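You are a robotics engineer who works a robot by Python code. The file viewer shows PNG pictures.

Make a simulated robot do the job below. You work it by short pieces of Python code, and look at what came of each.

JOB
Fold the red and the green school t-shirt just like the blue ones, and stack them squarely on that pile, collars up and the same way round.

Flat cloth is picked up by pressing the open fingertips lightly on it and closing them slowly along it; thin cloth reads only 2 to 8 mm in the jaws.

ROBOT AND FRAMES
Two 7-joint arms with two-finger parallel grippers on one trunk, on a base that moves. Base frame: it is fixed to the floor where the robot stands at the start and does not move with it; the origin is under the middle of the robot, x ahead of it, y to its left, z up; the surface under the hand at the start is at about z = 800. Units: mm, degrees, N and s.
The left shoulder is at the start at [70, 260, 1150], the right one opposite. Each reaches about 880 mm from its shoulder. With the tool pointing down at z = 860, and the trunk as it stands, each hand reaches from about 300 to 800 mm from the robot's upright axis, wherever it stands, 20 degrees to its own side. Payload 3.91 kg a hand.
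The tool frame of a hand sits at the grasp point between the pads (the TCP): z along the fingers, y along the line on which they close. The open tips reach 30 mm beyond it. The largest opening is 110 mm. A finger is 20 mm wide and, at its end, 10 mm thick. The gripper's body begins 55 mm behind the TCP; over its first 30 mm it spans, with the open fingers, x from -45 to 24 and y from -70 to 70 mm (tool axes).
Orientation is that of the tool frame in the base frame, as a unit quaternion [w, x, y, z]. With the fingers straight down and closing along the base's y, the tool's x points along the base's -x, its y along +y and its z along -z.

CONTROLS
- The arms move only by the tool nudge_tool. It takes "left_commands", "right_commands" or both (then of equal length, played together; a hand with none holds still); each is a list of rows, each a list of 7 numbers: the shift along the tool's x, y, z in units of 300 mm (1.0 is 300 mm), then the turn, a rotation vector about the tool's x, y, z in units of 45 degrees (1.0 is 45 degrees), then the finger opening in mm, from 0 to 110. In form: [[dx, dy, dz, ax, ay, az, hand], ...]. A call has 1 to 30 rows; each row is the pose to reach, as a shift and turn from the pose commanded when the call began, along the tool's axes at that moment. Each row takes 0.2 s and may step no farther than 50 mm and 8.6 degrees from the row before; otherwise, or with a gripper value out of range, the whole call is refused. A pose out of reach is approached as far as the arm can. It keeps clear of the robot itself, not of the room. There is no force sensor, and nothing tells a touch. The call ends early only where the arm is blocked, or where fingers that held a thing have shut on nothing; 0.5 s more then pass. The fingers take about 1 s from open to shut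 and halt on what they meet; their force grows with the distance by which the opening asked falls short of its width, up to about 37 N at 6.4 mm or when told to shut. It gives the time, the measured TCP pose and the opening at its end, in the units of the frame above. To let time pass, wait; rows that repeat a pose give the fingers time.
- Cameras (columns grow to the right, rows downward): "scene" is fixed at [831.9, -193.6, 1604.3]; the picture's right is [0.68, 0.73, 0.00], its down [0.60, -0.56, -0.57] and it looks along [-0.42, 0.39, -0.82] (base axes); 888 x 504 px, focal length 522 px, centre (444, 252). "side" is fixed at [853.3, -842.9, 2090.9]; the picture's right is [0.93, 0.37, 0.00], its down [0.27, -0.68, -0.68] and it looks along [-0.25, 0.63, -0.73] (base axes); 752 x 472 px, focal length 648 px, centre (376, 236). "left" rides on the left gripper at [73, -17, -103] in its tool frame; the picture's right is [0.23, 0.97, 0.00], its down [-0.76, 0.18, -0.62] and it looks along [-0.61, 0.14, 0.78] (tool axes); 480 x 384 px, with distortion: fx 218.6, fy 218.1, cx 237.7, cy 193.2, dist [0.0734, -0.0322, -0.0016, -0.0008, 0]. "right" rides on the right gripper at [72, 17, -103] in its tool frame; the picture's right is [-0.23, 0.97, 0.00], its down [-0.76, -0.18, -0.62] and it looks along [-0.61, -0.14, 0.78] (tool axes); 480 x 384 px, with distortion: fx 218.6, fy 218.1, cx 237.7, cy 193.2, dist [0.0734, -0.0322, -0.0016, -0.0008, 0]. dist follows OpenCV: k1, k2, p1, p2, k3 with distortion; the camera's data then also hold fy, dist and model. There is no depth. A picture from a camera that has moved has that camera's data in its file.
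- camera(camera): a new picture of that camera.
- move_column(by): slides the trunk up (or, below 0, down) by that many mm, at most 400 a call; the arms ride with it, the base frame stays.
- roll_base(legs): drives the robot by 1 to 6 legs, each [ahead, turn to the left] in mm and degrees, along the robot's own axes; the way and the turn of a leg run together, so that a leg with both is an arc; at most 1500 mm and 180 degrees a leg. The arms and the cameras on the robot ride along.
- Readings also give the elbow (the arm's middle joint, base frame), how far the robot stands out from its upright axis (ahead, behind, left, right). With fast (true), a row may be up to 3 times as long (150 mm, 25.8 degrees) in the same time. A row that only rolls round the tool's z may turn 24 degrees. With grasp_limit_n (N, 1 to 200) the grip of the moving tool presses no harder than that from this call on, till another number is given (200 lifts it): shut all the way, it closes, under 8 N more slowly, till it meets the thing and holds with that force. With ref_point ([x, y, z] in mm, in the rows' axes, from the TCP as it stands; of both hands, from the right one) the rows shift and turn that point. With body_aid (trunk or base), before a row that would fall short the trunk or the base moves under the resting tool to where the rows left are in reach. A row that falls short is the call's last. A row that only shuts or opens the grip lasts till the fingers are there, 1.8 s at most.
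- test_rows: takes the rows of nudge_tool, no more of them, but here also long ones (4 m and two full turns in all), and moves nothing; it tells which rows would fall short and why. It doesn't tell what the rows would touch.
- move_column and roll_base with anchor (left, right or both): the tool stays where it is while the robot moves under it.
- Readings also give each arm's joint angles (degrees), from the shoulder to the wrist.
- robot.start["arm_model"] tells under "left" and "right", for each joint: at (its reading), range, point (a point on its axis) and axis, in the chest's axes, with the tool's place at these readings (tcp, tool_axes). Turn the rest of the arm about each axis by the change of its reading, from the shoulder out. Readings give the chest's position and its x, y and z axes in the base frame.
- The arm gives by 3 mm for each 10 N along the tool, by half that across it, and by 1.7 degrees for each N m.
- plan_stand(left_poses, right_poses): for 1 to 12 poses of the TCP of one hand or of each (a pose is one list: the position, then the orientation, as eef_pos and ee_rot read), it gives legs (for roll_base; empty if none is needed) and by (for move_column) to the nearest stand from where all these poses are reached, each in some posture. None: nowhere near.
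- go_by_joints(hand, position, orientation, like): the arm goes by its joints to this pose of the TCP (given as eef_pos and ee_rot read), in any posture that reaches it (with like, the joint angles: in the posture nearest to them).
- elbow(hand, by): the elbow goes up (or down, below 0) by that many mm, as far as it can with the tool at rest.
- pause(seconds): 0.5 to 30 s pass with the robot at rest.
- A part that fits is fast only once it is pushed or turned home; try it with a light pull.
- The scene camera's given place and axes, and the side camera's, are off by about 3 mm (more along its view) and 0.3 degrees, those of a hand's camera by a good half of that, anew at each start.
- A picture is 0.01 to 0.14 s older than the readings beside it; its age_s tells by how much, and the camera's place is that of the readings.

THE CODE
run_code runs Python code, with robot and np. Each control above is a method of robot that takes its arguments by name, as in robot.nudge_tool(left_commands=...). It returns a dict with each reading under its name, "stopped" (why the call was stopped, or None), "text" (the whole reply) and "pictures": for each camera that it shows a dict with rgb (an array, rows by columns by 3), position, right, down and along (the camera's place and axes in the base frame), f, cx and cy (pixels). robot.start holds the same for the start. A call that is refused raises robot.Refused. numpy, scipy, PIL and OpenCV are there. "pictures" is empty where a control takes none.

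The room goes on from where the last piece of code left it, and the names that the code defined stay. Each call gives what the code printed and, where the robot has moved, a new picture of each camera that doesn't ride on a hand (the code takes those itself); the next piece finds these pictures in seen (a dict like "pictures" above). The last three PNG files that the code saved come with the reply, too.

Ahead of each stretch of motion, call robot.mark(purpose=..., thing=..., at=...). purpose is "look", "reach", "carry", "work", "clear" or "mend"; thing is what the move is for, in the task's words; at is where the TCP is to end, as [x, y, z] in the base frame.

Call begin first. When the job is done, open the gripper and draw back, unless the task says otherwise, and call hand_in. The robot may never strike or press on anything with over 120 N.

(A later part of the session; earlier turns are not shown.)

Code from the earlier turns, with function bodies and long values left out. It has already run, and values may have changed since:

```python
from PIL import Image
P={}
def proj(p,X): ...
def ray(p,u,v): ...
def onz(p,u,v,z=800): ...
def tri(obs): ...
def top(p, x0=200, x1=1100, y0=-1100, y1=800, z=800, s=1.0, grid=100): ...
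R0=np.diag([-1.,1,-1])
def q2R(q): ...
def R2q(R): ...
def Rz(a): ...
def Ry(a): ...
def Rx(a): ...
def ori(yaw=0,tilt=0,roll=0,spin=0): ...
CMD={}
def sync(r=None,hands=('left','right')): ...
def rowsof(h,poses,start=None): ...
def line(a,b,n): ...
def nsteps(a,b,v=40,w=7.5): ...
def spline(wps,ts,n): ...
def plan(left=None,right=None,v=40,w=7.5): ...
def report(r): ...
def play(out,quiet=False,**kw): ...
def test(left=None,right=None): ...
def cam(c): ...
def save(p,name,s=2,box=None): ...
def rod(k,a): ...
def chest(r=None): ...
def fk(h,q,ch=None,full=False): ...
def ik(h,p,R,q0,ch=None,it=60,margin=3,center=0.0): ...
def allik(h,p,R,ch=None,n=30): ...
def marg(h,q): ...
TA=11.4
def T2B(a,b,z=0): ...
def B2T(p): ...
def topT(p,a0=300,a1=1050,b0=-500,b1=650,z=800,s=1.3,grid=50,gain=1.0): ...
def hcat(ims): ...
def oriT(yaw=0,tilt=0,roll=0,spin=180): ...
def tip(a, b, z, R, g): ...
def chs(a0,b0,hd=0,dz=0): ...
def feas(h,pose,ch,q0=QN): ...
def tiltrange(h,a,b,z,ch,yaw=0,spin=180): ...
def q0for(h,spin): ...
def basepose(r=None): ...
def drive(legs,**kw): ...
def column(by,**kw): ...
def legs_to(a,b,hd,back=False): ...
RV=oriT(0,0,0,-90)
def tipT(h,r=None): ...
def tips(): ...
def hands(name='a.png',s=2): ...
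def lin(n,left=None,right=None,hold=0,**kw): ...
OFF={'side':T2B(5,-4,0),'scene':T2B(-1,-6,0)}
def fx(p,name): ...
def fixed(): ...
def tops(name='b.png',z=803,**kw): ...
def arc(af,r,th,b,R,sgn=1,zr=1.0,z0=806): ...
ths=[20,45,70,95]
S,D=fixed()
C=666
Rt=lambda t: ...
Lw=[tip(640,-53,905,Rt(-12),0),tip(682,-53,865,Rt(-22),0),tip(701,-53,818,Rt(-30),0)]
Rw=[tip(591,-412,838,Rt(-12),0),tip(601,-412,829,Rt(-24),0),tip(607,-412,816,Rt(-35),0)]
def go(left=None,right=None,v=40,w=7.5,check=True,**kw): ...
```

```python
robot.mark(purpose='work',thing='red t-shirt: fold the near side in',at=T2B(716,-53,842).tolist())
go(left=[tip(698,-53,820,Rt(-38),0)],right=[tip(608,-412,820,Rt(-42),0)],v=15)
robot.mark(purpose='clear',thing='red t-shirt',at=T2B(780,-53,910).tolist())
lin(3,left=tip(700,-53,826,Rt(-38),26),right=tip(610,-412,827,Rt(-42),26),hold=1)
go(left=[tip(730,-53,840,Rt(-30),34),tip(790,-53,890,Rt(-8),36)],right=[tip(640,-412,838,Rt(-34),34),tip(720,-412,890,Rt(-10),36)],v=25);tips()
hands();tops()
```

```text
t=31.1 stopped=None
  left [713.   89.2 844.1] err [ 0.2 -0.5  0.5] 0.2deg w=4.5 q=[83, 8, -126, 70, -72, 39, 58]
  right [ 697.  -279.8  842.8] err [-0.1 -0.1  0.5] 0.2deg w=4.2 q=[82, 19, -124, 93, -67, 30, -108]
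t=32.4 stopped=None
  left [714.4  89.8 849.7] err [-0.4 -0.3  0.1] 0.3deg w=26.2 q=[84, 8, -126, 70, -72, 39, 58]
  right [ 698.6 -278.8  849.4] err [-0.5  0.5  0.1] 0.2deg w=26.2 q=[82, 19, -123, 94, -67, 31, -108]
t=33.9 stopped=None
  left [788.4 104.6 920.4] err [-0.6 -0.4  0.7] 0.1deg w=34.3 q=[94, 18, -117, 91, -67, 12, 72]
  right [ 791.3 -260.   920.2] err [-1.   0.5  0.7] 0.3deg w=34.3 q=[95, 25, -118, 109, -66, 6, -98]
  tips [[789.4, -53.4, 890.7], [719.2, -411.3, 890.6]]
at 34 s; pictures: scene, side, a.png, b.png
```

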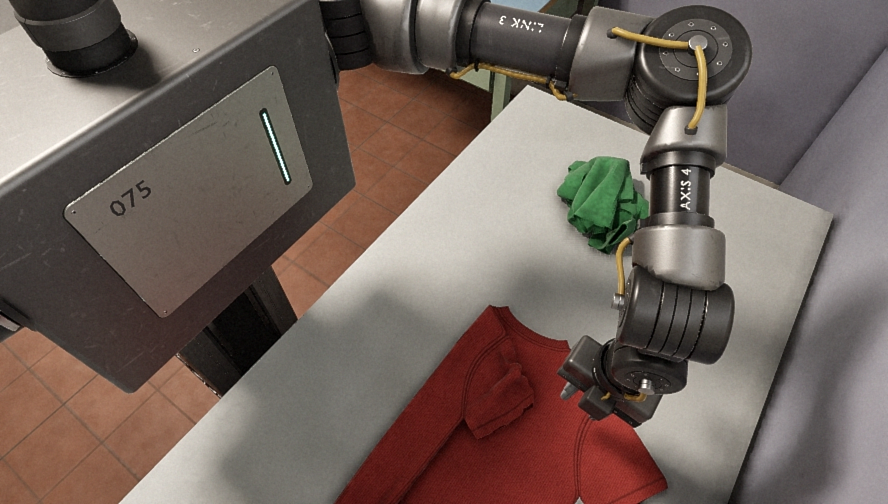

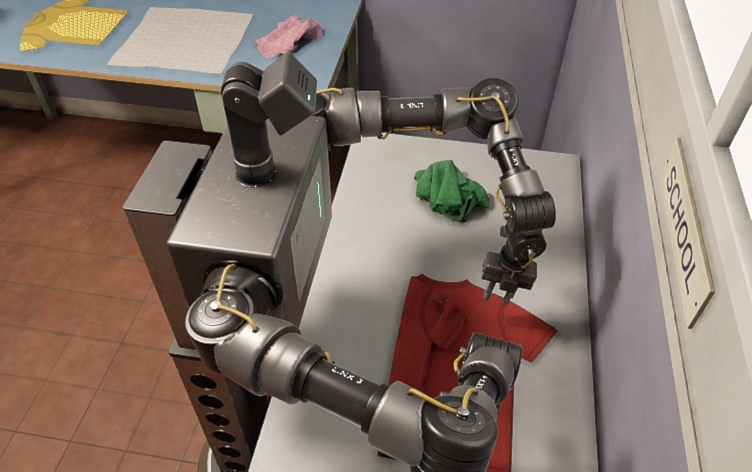

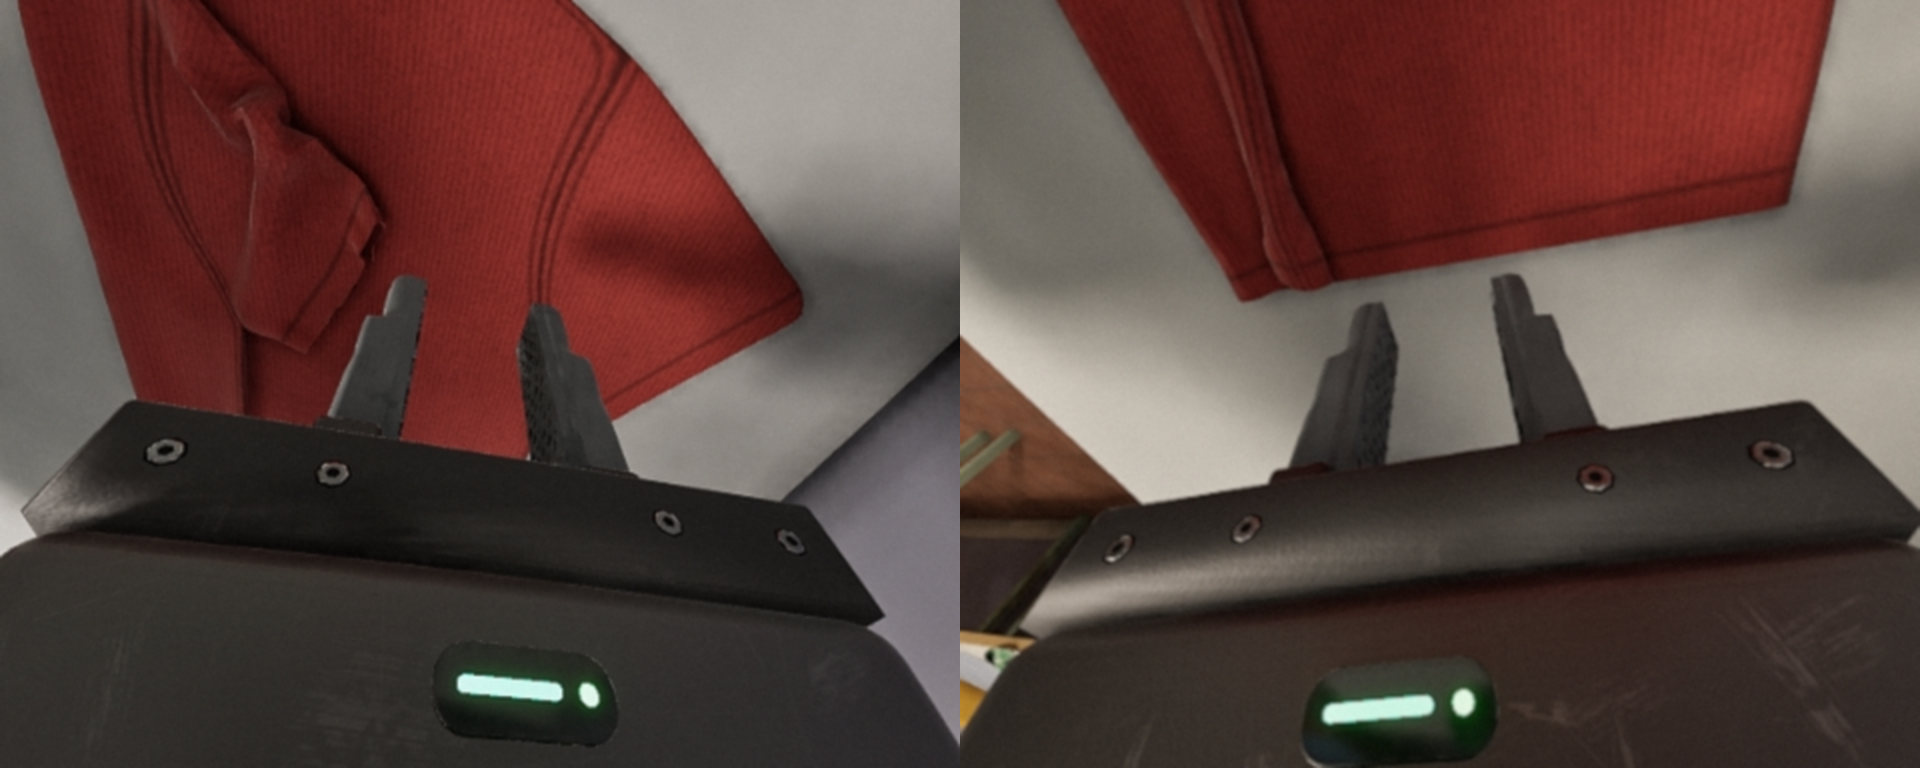

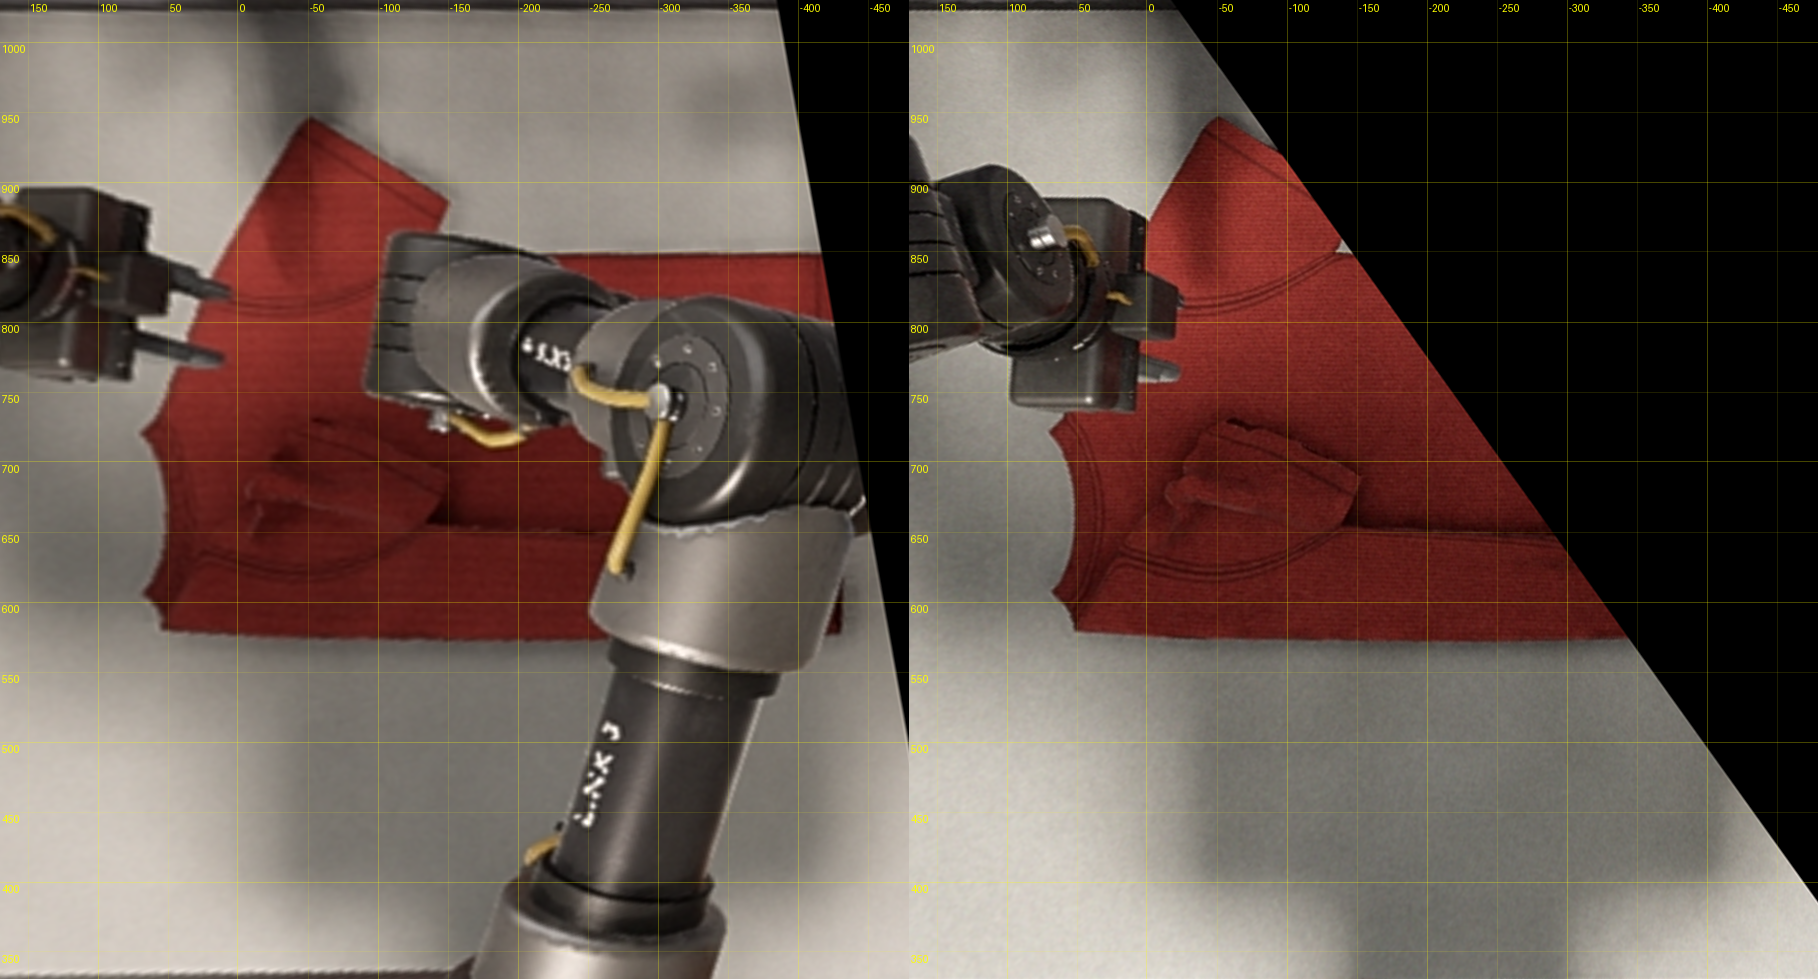

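```python
hcat([topT(P['left'],550,1000,-200,100,803,2.2,gain=1.6),topT(P['right'],550,1000,-480,-280,803,2.2,gain=1.6)]).save('a.png')
```

```text
at 34 s; pictures: a.png
```

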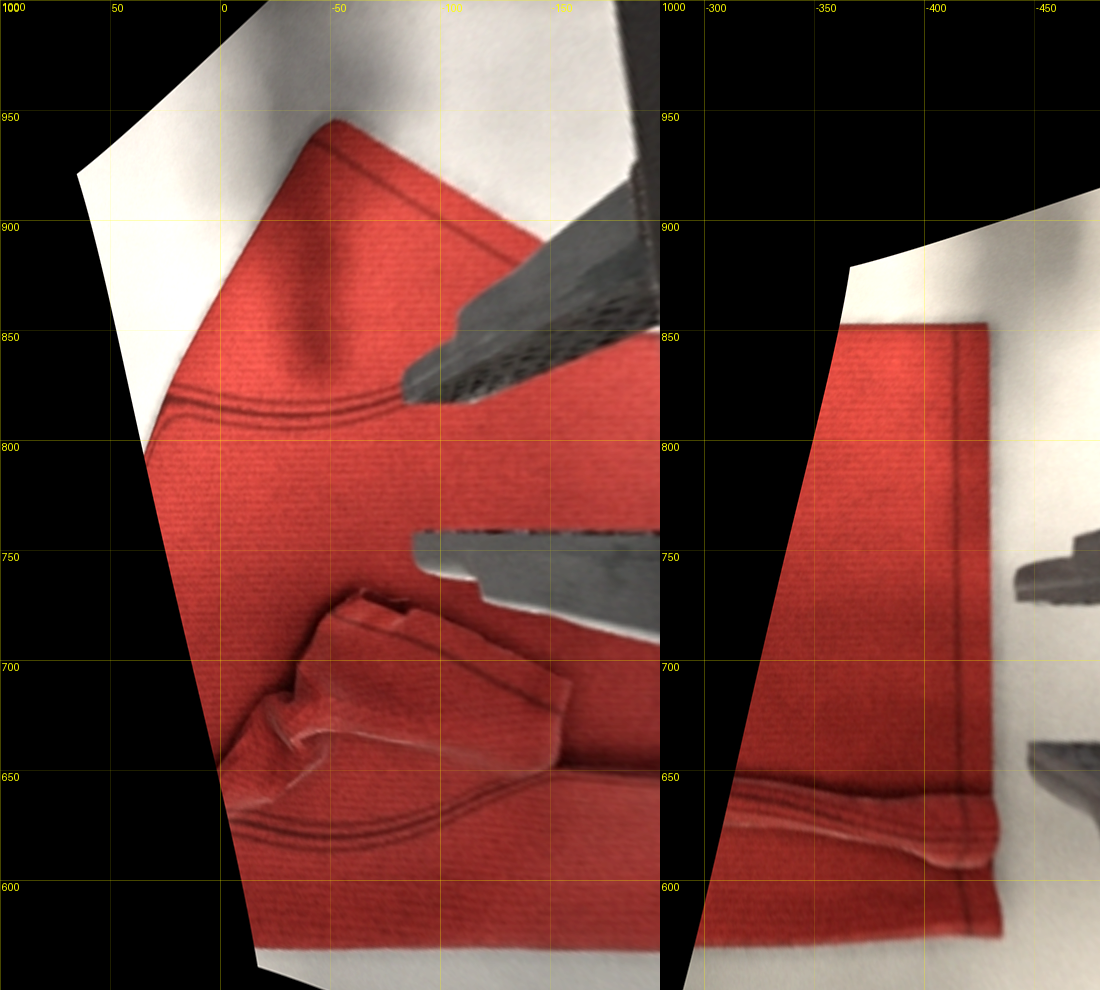

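```python
def pinch(left=None,right=None,n=7):
    # target = closed pose; the arm leads the fingers by one row
    out={}
    for h,x in(('left',left),('right',right)):
        if x:
            L=line(CMD[h],x,n)+[x,x];g=[CMD[h][2]]+[l[2] for l in L[:-1]]
            out[h]=[(l[0],l[1],gg) for l,gg in zip(L,g)]
    return play(out)
robot.mark(purpose='reach',thing='red t-shirt, far sleeve and hem corner',at=T2B(929,-54,830).tolist())
Lw=[tip(915,-54,850,Rt(0),34),tip(929,-54,814,Rt(0),34),tip(929,-54,800,Rt(0),34)]
Rw=[tip(825,-412,850,Rt(-4),34),tip(836,-412,814,Rt(-4),34),tip(836,-412,800,Rt(-4),34)]
go(left=Lw,right=Rw,v=[40,22,7]);tips()
hands('b.png')
pinch(left=tip(913,-54,800,Rt(0),0),right=tip(820,-412,800,Rt(-4),0));tips()
hands()
```

```text
t=35.9 stopped=None
  left [920.7 130.5 832.1] err [-0.6 -0.2  2.1] 0.2deg w=34.3 q=[82, 0, -127, 39, -58, 22, 47]
  right [ 902.5 -238.1  831.7] err [-0.5  0.1  1.8] 0.3deg w=34.3 q=[86, 16, -123, 76, -57, 8, -118]
  tips [[928.4, -54.1, 802.1], [835.6, -411.7, 801.8]]
t=38.3 stopped=None
  left [904.8 127.4 832. ] err [-0.9 -0.1  2. ] 0.3deg w=2.8 q=[83, 4, -123, 49, -58, 16, 50]
  right [ 886.7 -240.7  832. ] err [-0.6  0.7  2.1] 0.2deg w=3.8 q=[86, 18, -123, 80, -58, 5, -115]
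  tips [[912.3, -54.0, 802.0], [819.5, -411.3, 802.1]]
at 38 s; pictures: scene, side, b.png, a.png
```

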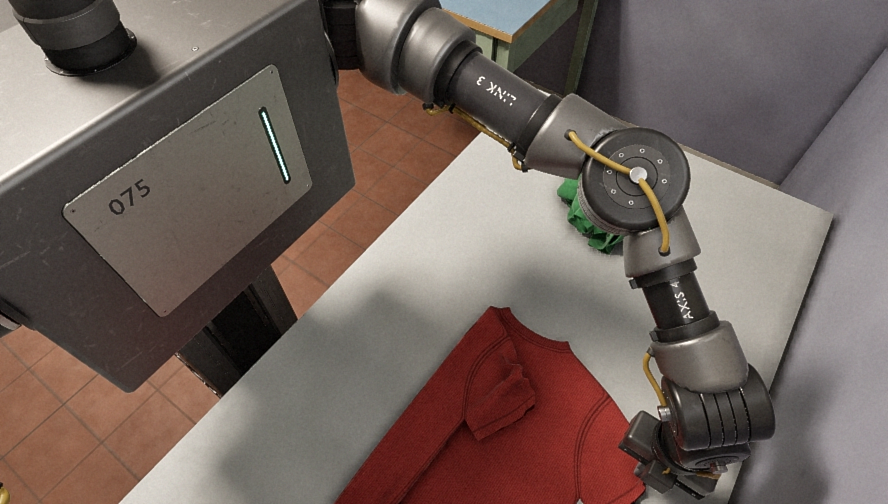

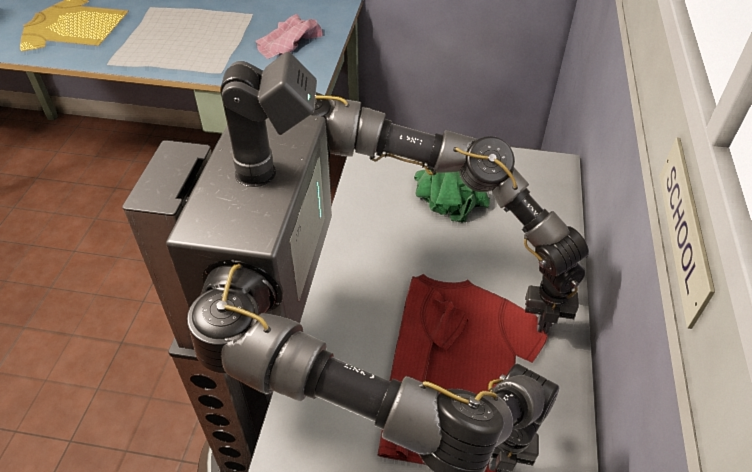

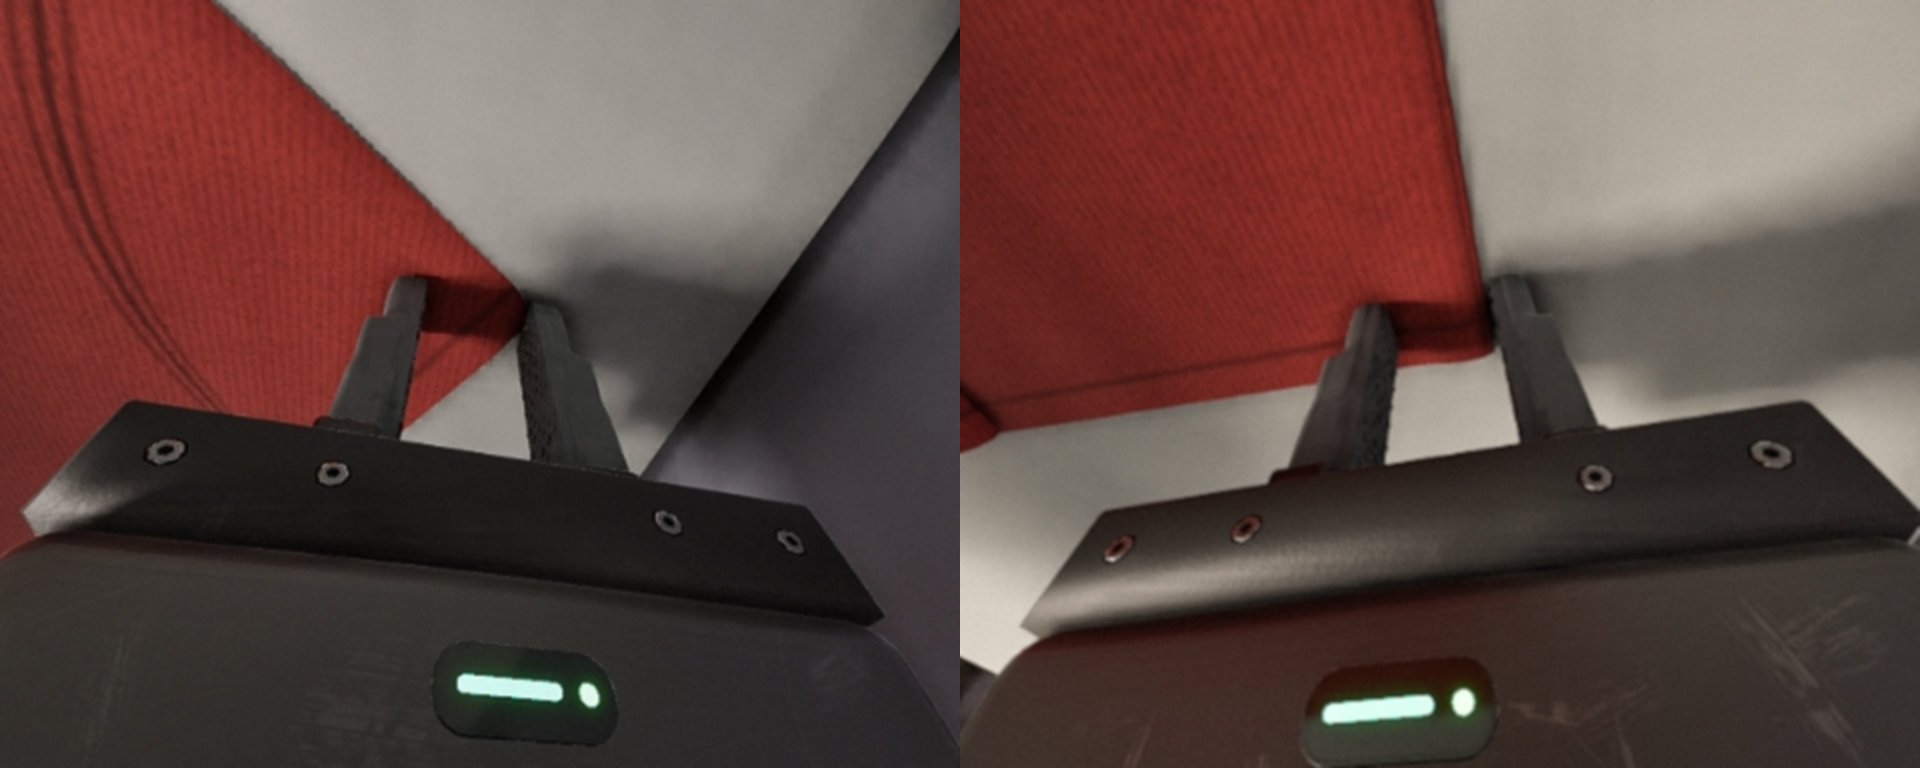

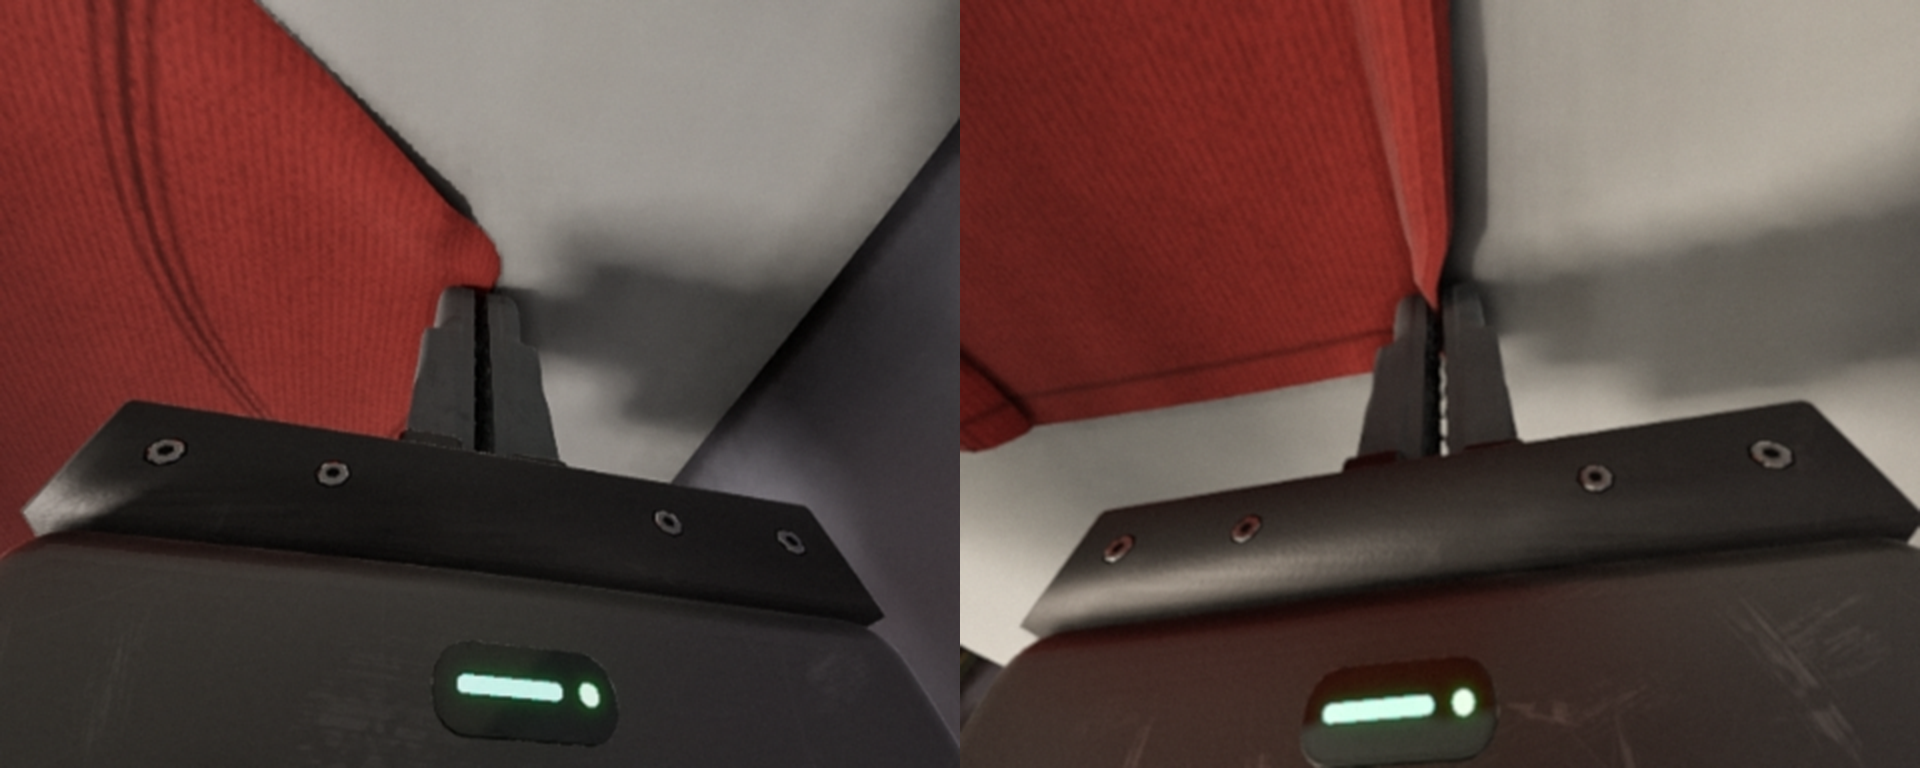

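```python
robot.mark(purpose='work',thing='red t-shirt: fold the far side in',at=T2B(620,-54,855).tolist())
AF=762
ths=[20,45,70,95,125,150];tl=[0,0,3,8,14,18];tr=[-4,0,8,16,26,34]
Lw=[arc(AF,147,t,-54,Rt(x),sgn=-1,zr=.88) for t,x in zip(ths,tl)]+[tip(624,-54,830,Rt(20),0)]
Rw=[arc(AF,54,t,-412,Rt(x),sgn=-1,zr=.95) for t,x in zip(ths,tr)]+[tip(711,-412,820,Rt(38),0)]
go(left=Lw,right=Rw,v=28);tips()
hands();tops()
```

```text
t=42.1 stopped=None
  left [611.5  68.3 858.5] err [-0.8 -0.1  0.3] 0.3deg w=2.8 q=[87, -1, -140, 137, -72, -51, 140]
  right [ 761.4 -266.9  843.9] err [1.1 0.1 0.3] 0.6deg w=3.5 q=[83, 0, -147, 127, -83, -67, -33]
  tips [[623.2, -53.8, 830.3], [711.9, -411.9, 820.1]]
at 42 s; pictures: scene, side, a.png, b.png
```

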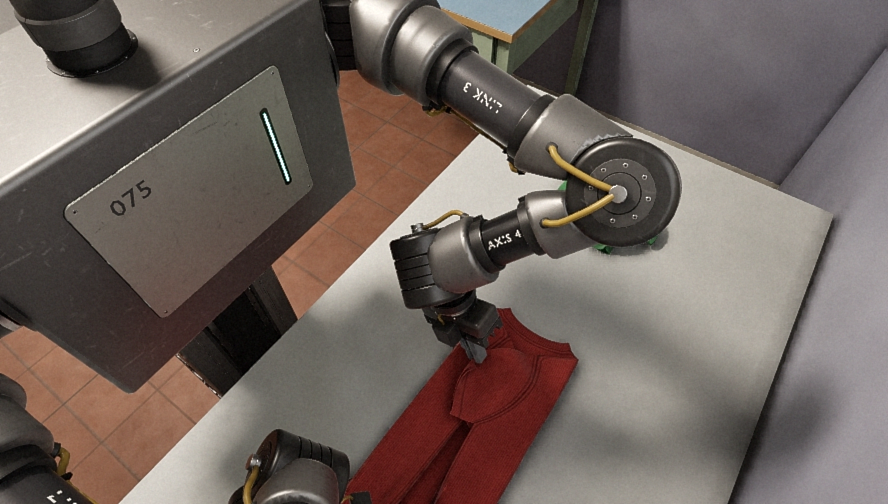

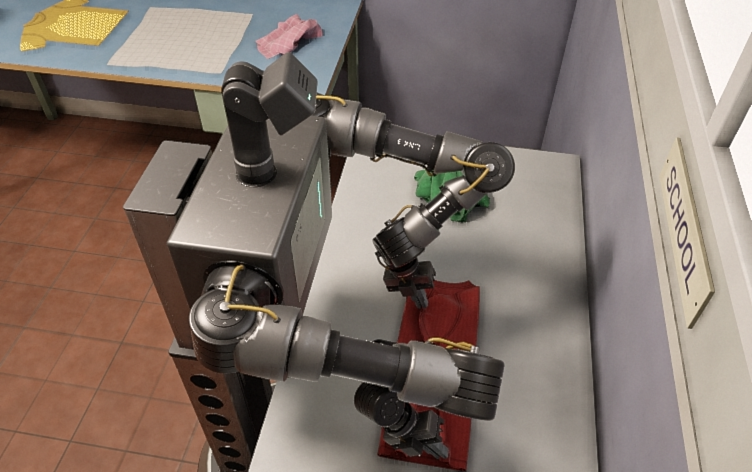

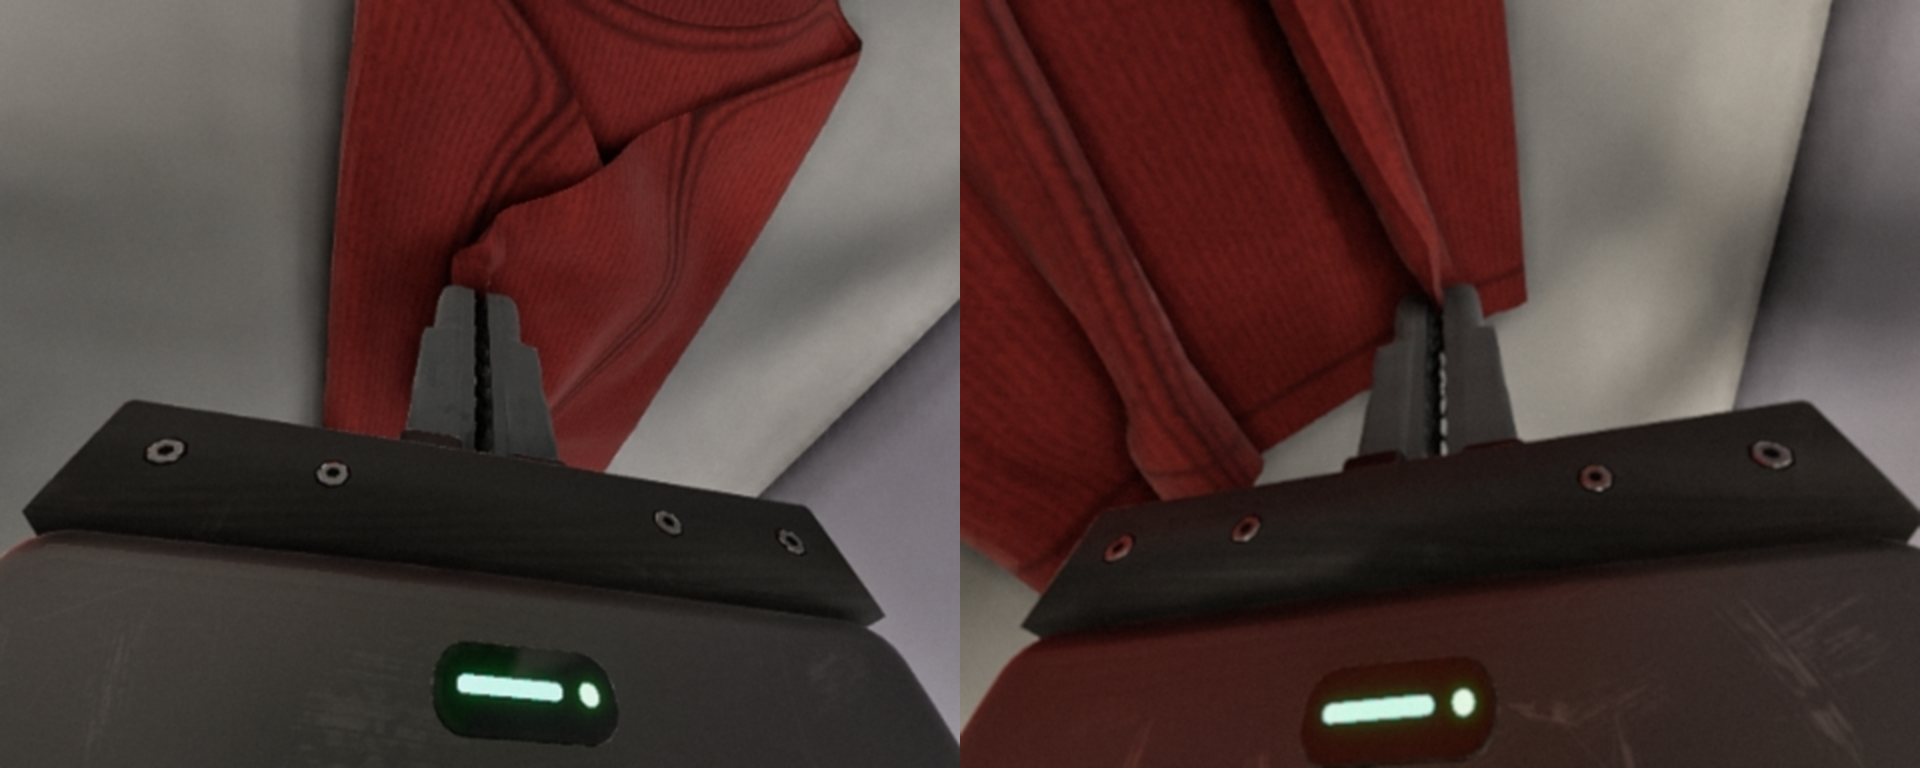

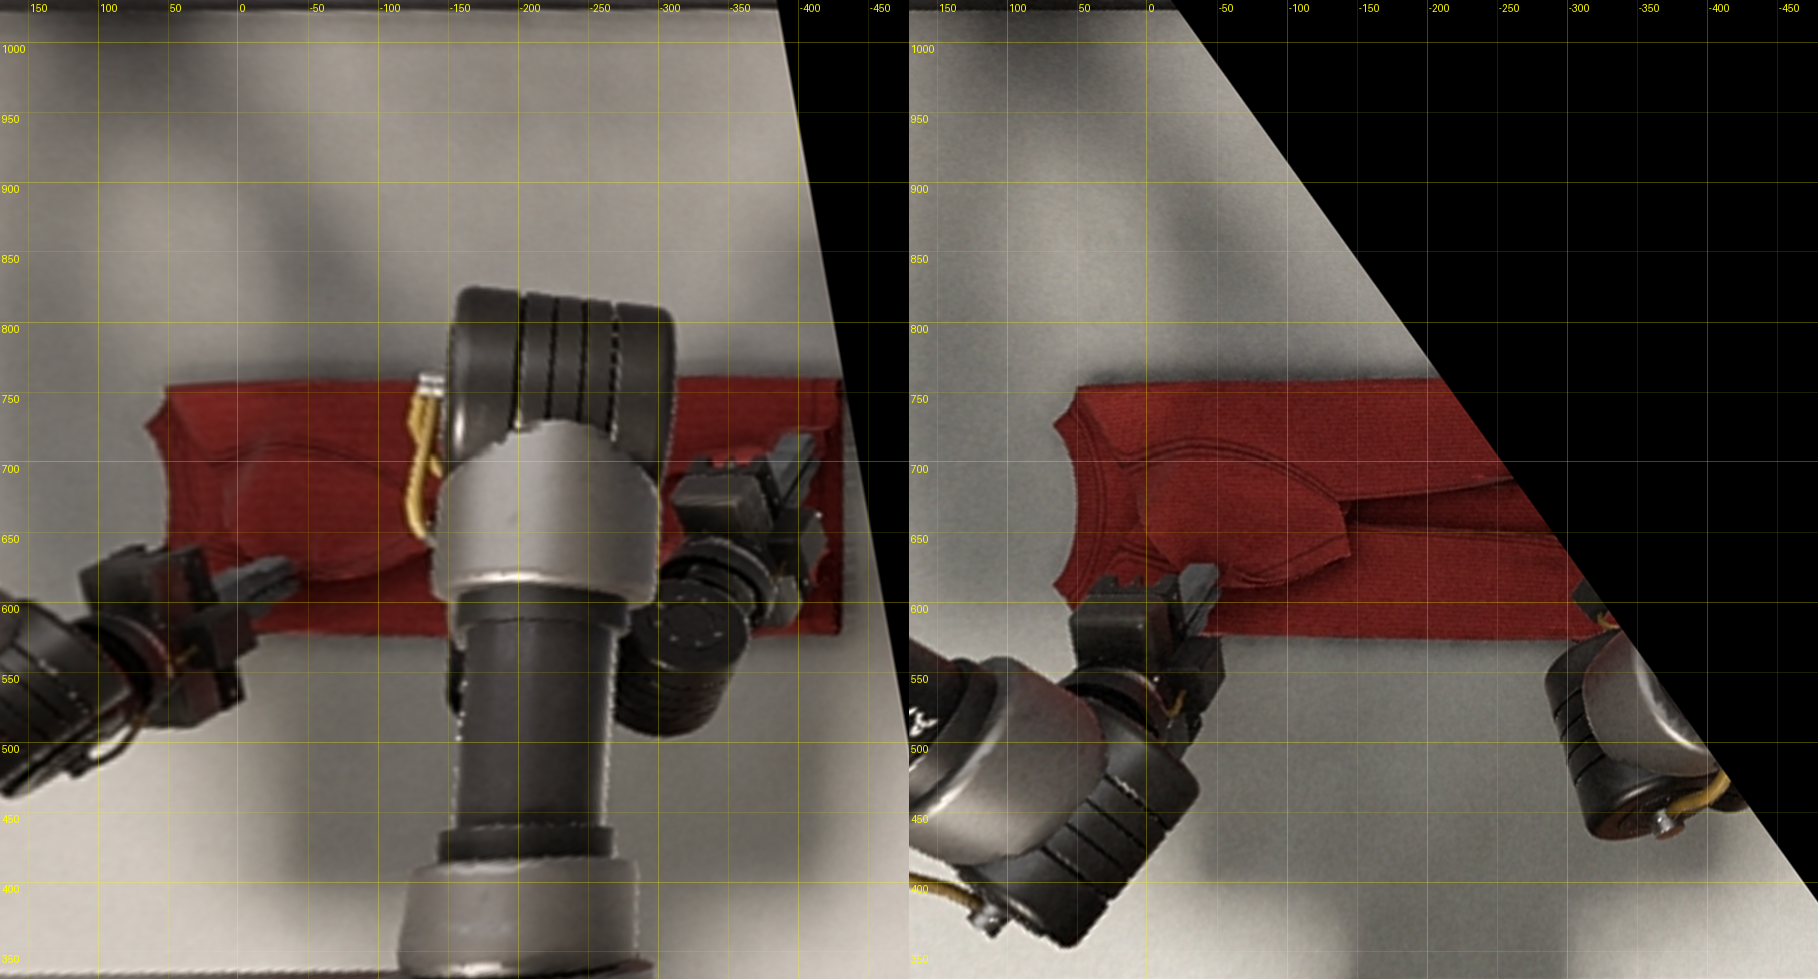

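```python
robot.mark(purpose='clear',thing='red t-shirt',at=T2B(620,-54,940).tolist())
lin(2,left=tip(626,-54,823,Rt(19),0),right=tip(711,-412,818,Rt(36),0))
lin(3,left=tip(624,-54,827,Rt(19),28),right=tip(709,-412,825,Rt(36),28),hold=1)
go(left=[tip(606,-54,850,Rt(12),34),tip(620,-70,910,Rt(0),36)],right=[tip(686,-412,842,Rt(26),34),tip(660,-400,910,Rt(0),36)],v=25);tips()
hands();tops()
```

```text
t=43.3 stopped=None
  left [614.3  68.7 851.6] err [-0.4 -0.2  0.2] 0.3deg w=2.8 q=[86, 2, -138, 135, -71, -51, 134]
  right [ 760.5 -267.3  842.6] err [-0.6 -0.5  0.3] 0.1deg w=3.5 q=[84, 4, -144, 127, -77, -66, -42]
t=44.5 stopped=None
  left [612.3  67.9 855.9] err [-0.5 -0.6  0.5] 0.3deg w=28.0 q=[87, 1, -139, 136, -71, -50, 136]
  right [ 759.1 -267.7  849.3] err [-0.1 -0.5  0. ] 0.2deg w=27.6 q=[85, 2, -146, 129, -78, -65, -38]
t=46.0 stopped=None
  left [621.3  53.9 940.4] err [-0.3 -0.   0.4] 0.4deg w=37.1 q=[101, 14, -123, 136, -61, -13, 115]
  right [ 725.3 -261.9  940.5] err [-0.7 -0.2  0.5] 0.2deg w=34.6 q=[100, 23, -122, 131, -63, -10, -76]
  tips [[619.6, -69.9, 910.4], [659.2, -400.1, 910.5]]
at 46 s; pictures: scene, side, a.png, b.png
```

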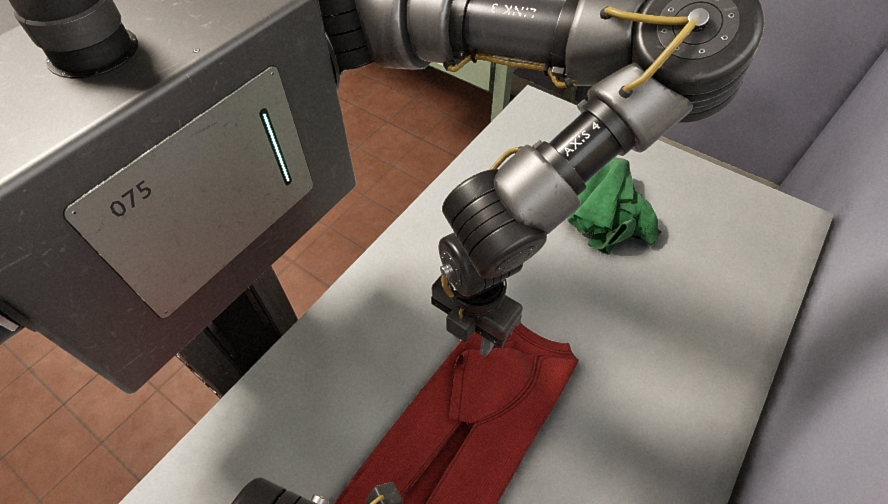

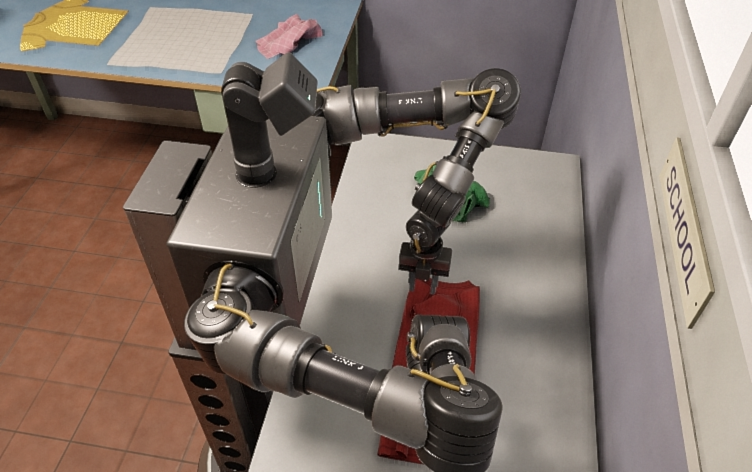

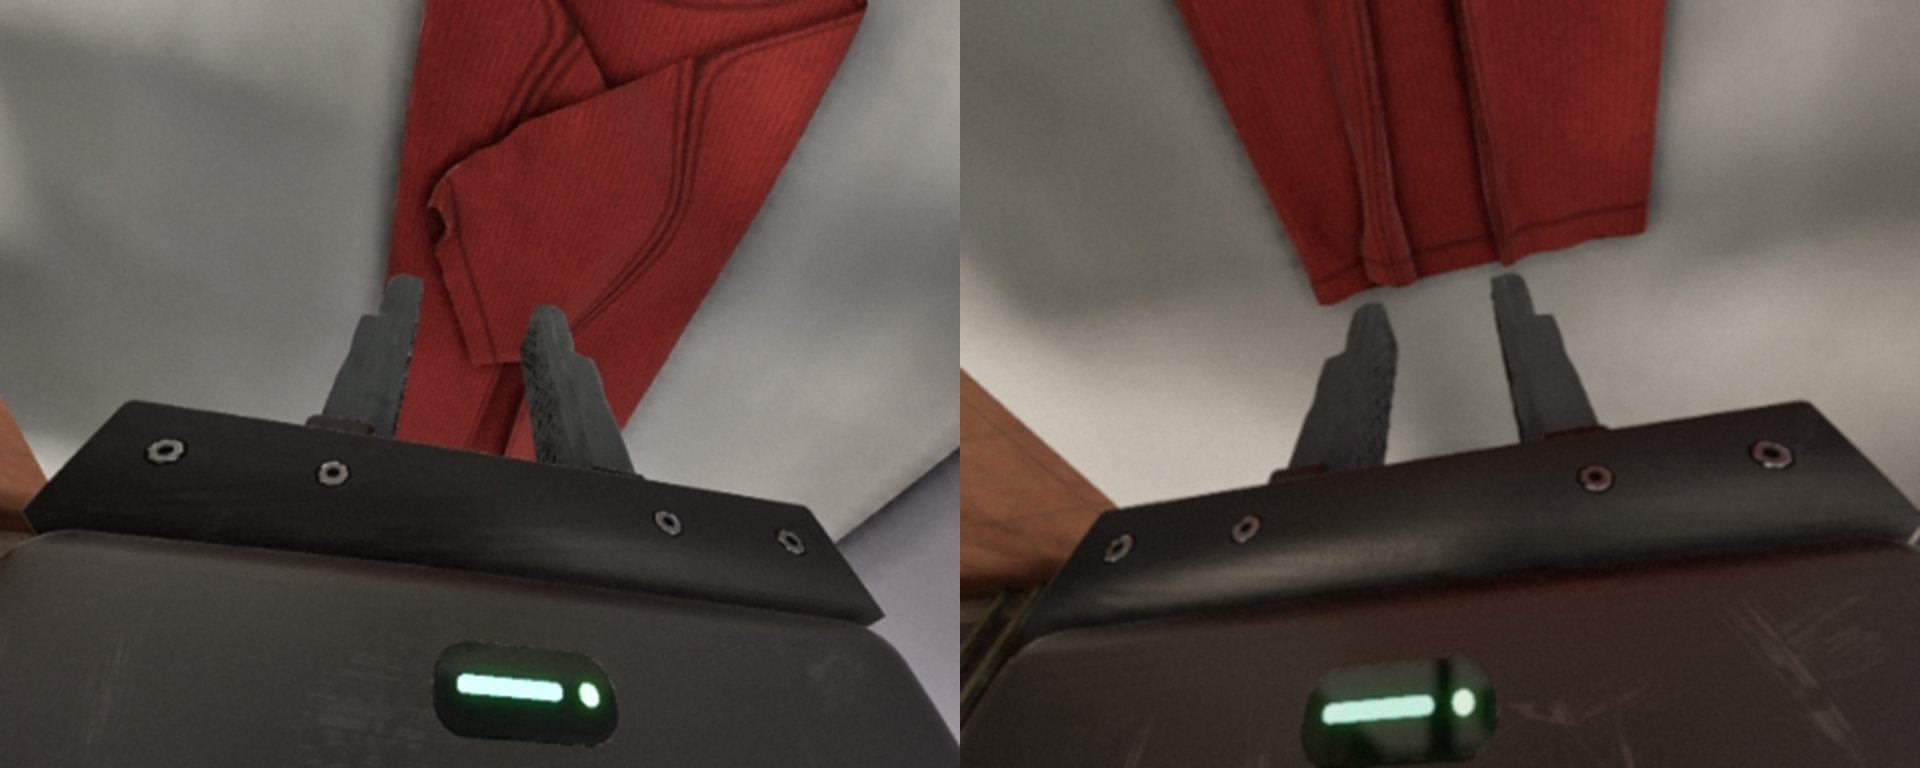

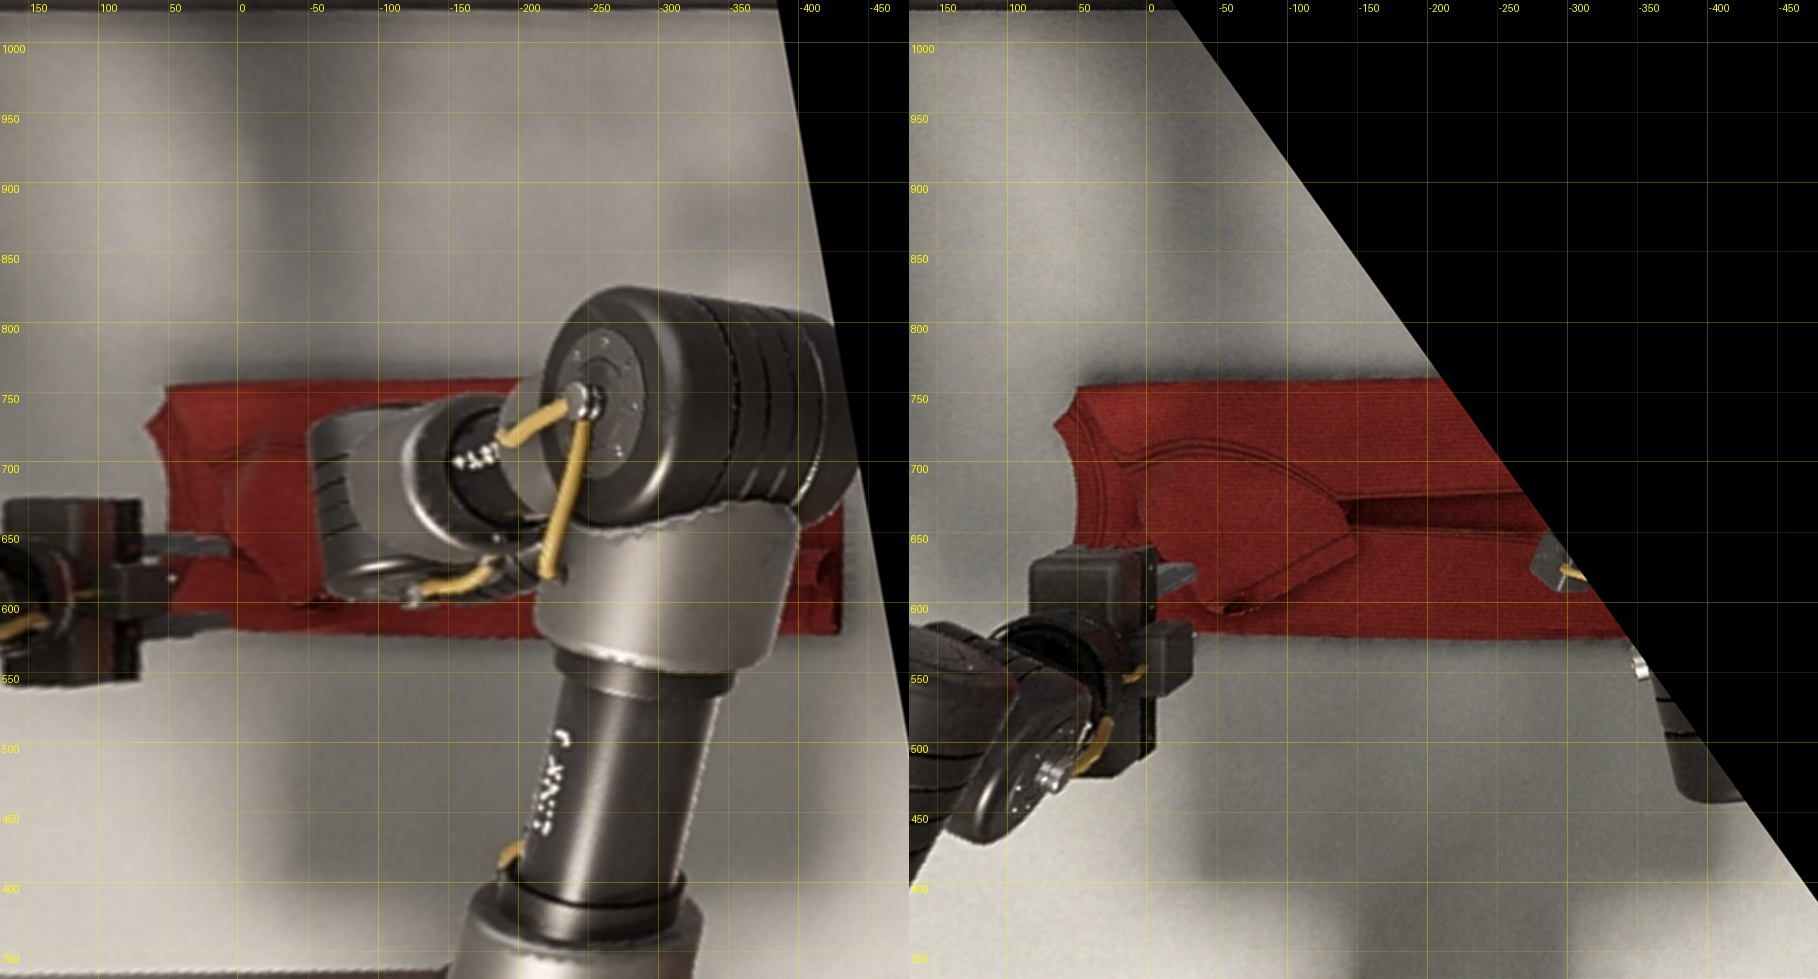

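```python
def oriB(rho=0,lean=0,spin=180,yaw=0): return Rz(TA+yaw)@Rx(rho)@Ry(-lean)@Rz(spin)@R0
def spheres(h,q,ch):
    p,R,pts,ax=fk(h,q,ch,True);S=[]
    for t in np.linspace(.35,1,6): S.append((*(pts[1]*(1-t)+pts[3]*t),58))
    for t in np.linspace(.2,1,5): S.append((*(pts[3]*(1-t)+pts[5]*t),52))
    for v,r in(((0,0,-140),48),((-5,45,-80),32),((-5,-45,-80),32),((-18,0,-85),35),((75,-17 if h=='left' else 17,-110),26),((0,0,-20),18),((0,0,15),16)): S.append((*(p+R@np.array(v)),r))
    return np.array(S)
def clear(qL,qR,ch):
    A=spheres('left',qL,ch);B=spheres('right',qR,ch)
    d=(np.linalg.norm(A[:,None,:3]-B[None,:,:3],axis=2)-A[:,None,3]-B[None,:,3]).min()
    S=np.vstack([A[2:],B[2:]]);loc=(S[:,:3]-ch[0])@ch[1]
    lo=np.array([-120,-185,-185]);hi=np.array([118,185,110])
    c=(np.linalg.norm(np.maximum(0,np.maximum(lo-loc,loc-hi)),axis=1)-S[:,3]).min()
    return round(d),round(c)
def both(L,R,ch,sl=180,sr=180):
    mL,qL=feas('left',L,ch,q0for('left',sl));mR,qR=feas('right',R,ch,q0for('right',sr))
    return (mL,mR)+clear(qL,qR,ch)
def hemposes(far,b,z,rho,lf,ln,sn=180):
    F=tip(742,b,z,oriB(rho,lf),0);N=tip(595,b,z,oriB(rho,ln,sn),0)
    return (F,N) if far=='left' else (N,F)
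for far in('left','right'):
  for st in([(282,-224,0,120),(282,-224,-30,120),(282,-224,25,120),(282,-224,45,120),(250,-170,0,40),(250,-170,-15,40),(250,-200,20,40)]):
    ch=chs(*st)
    print(far,st,[both(*hemposes(far,b,z,rho,-5,20),ch) for b,z,rho in((-415,802,8),(-185,1020,-10),(30,825,-25))])
```

```text
left (282, -224, 0, 120) [(-116, 6, 84, 89), (23, -35, 49, 89), (26, -136, 92, -5)]
left (282, -224, -30, 120) [(15, 21, 64, 130), (5, -125, 68, 89), (26, -226, 163, -38)]
left (282, -224, 25, 120) [(-314, -27, 94, 56), (3, -8, 50, 64), (23, -108, 27, 99)]
left (282, -224, 45, 120) [(-309, -24, 26, -33), (-180, -80, -22, 59), (-41, -22, -8, 104)]
left (250, -170, 0, 40) [(-138, -30, 55, 95), (23, 8, 64, 57), (24, -175, 29, 101)]
left (250, -170, -15, 40) [(-48, 8, 64, 102), (21, -12, 62, 68), (24, -162, 111, 7)]
left (250, -200, 20, 40) [(-248, -93, 76, 85), (4, 3, 64, 38), (24, -105, 33, 105)]
right (282, -224, 0, 120) [(-15, 21, 65, -18), (-43, 6, 35, 50), (7, -211, 120, 80)]
right (282, -224, -30, 120) [(-17, 10, 27, 100), (-161, -151, -31, 53), (3, -335, 83, -32)]
right (282, -224, 25, 120) [(-98, 22, 104, -34), (5, 17, 64, 77), (23, -69, 73, 100)]
right (282, -224, 45, 120) [(-137, 16, 137, -37), (-36, 8, 70, 69), (31, 8, 64, 124)]
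right (250, -170, 0, 40) [(-136, 18, 61, 85), (6, 13, 64, 76), (-30, -163, 74, 103)]
right (250, -170, -15, 40) [(-78, 19, 39, 102), (-40, -38, 31, 36), (-71, -260, 86, 95)]
right (250, -200, 20, 40) [(-132, 16, 117, -16), (11, 16, 64, 74), (13, -75, 72, 105)]
at 46 s; pictures: none, as the robot has not moved
```

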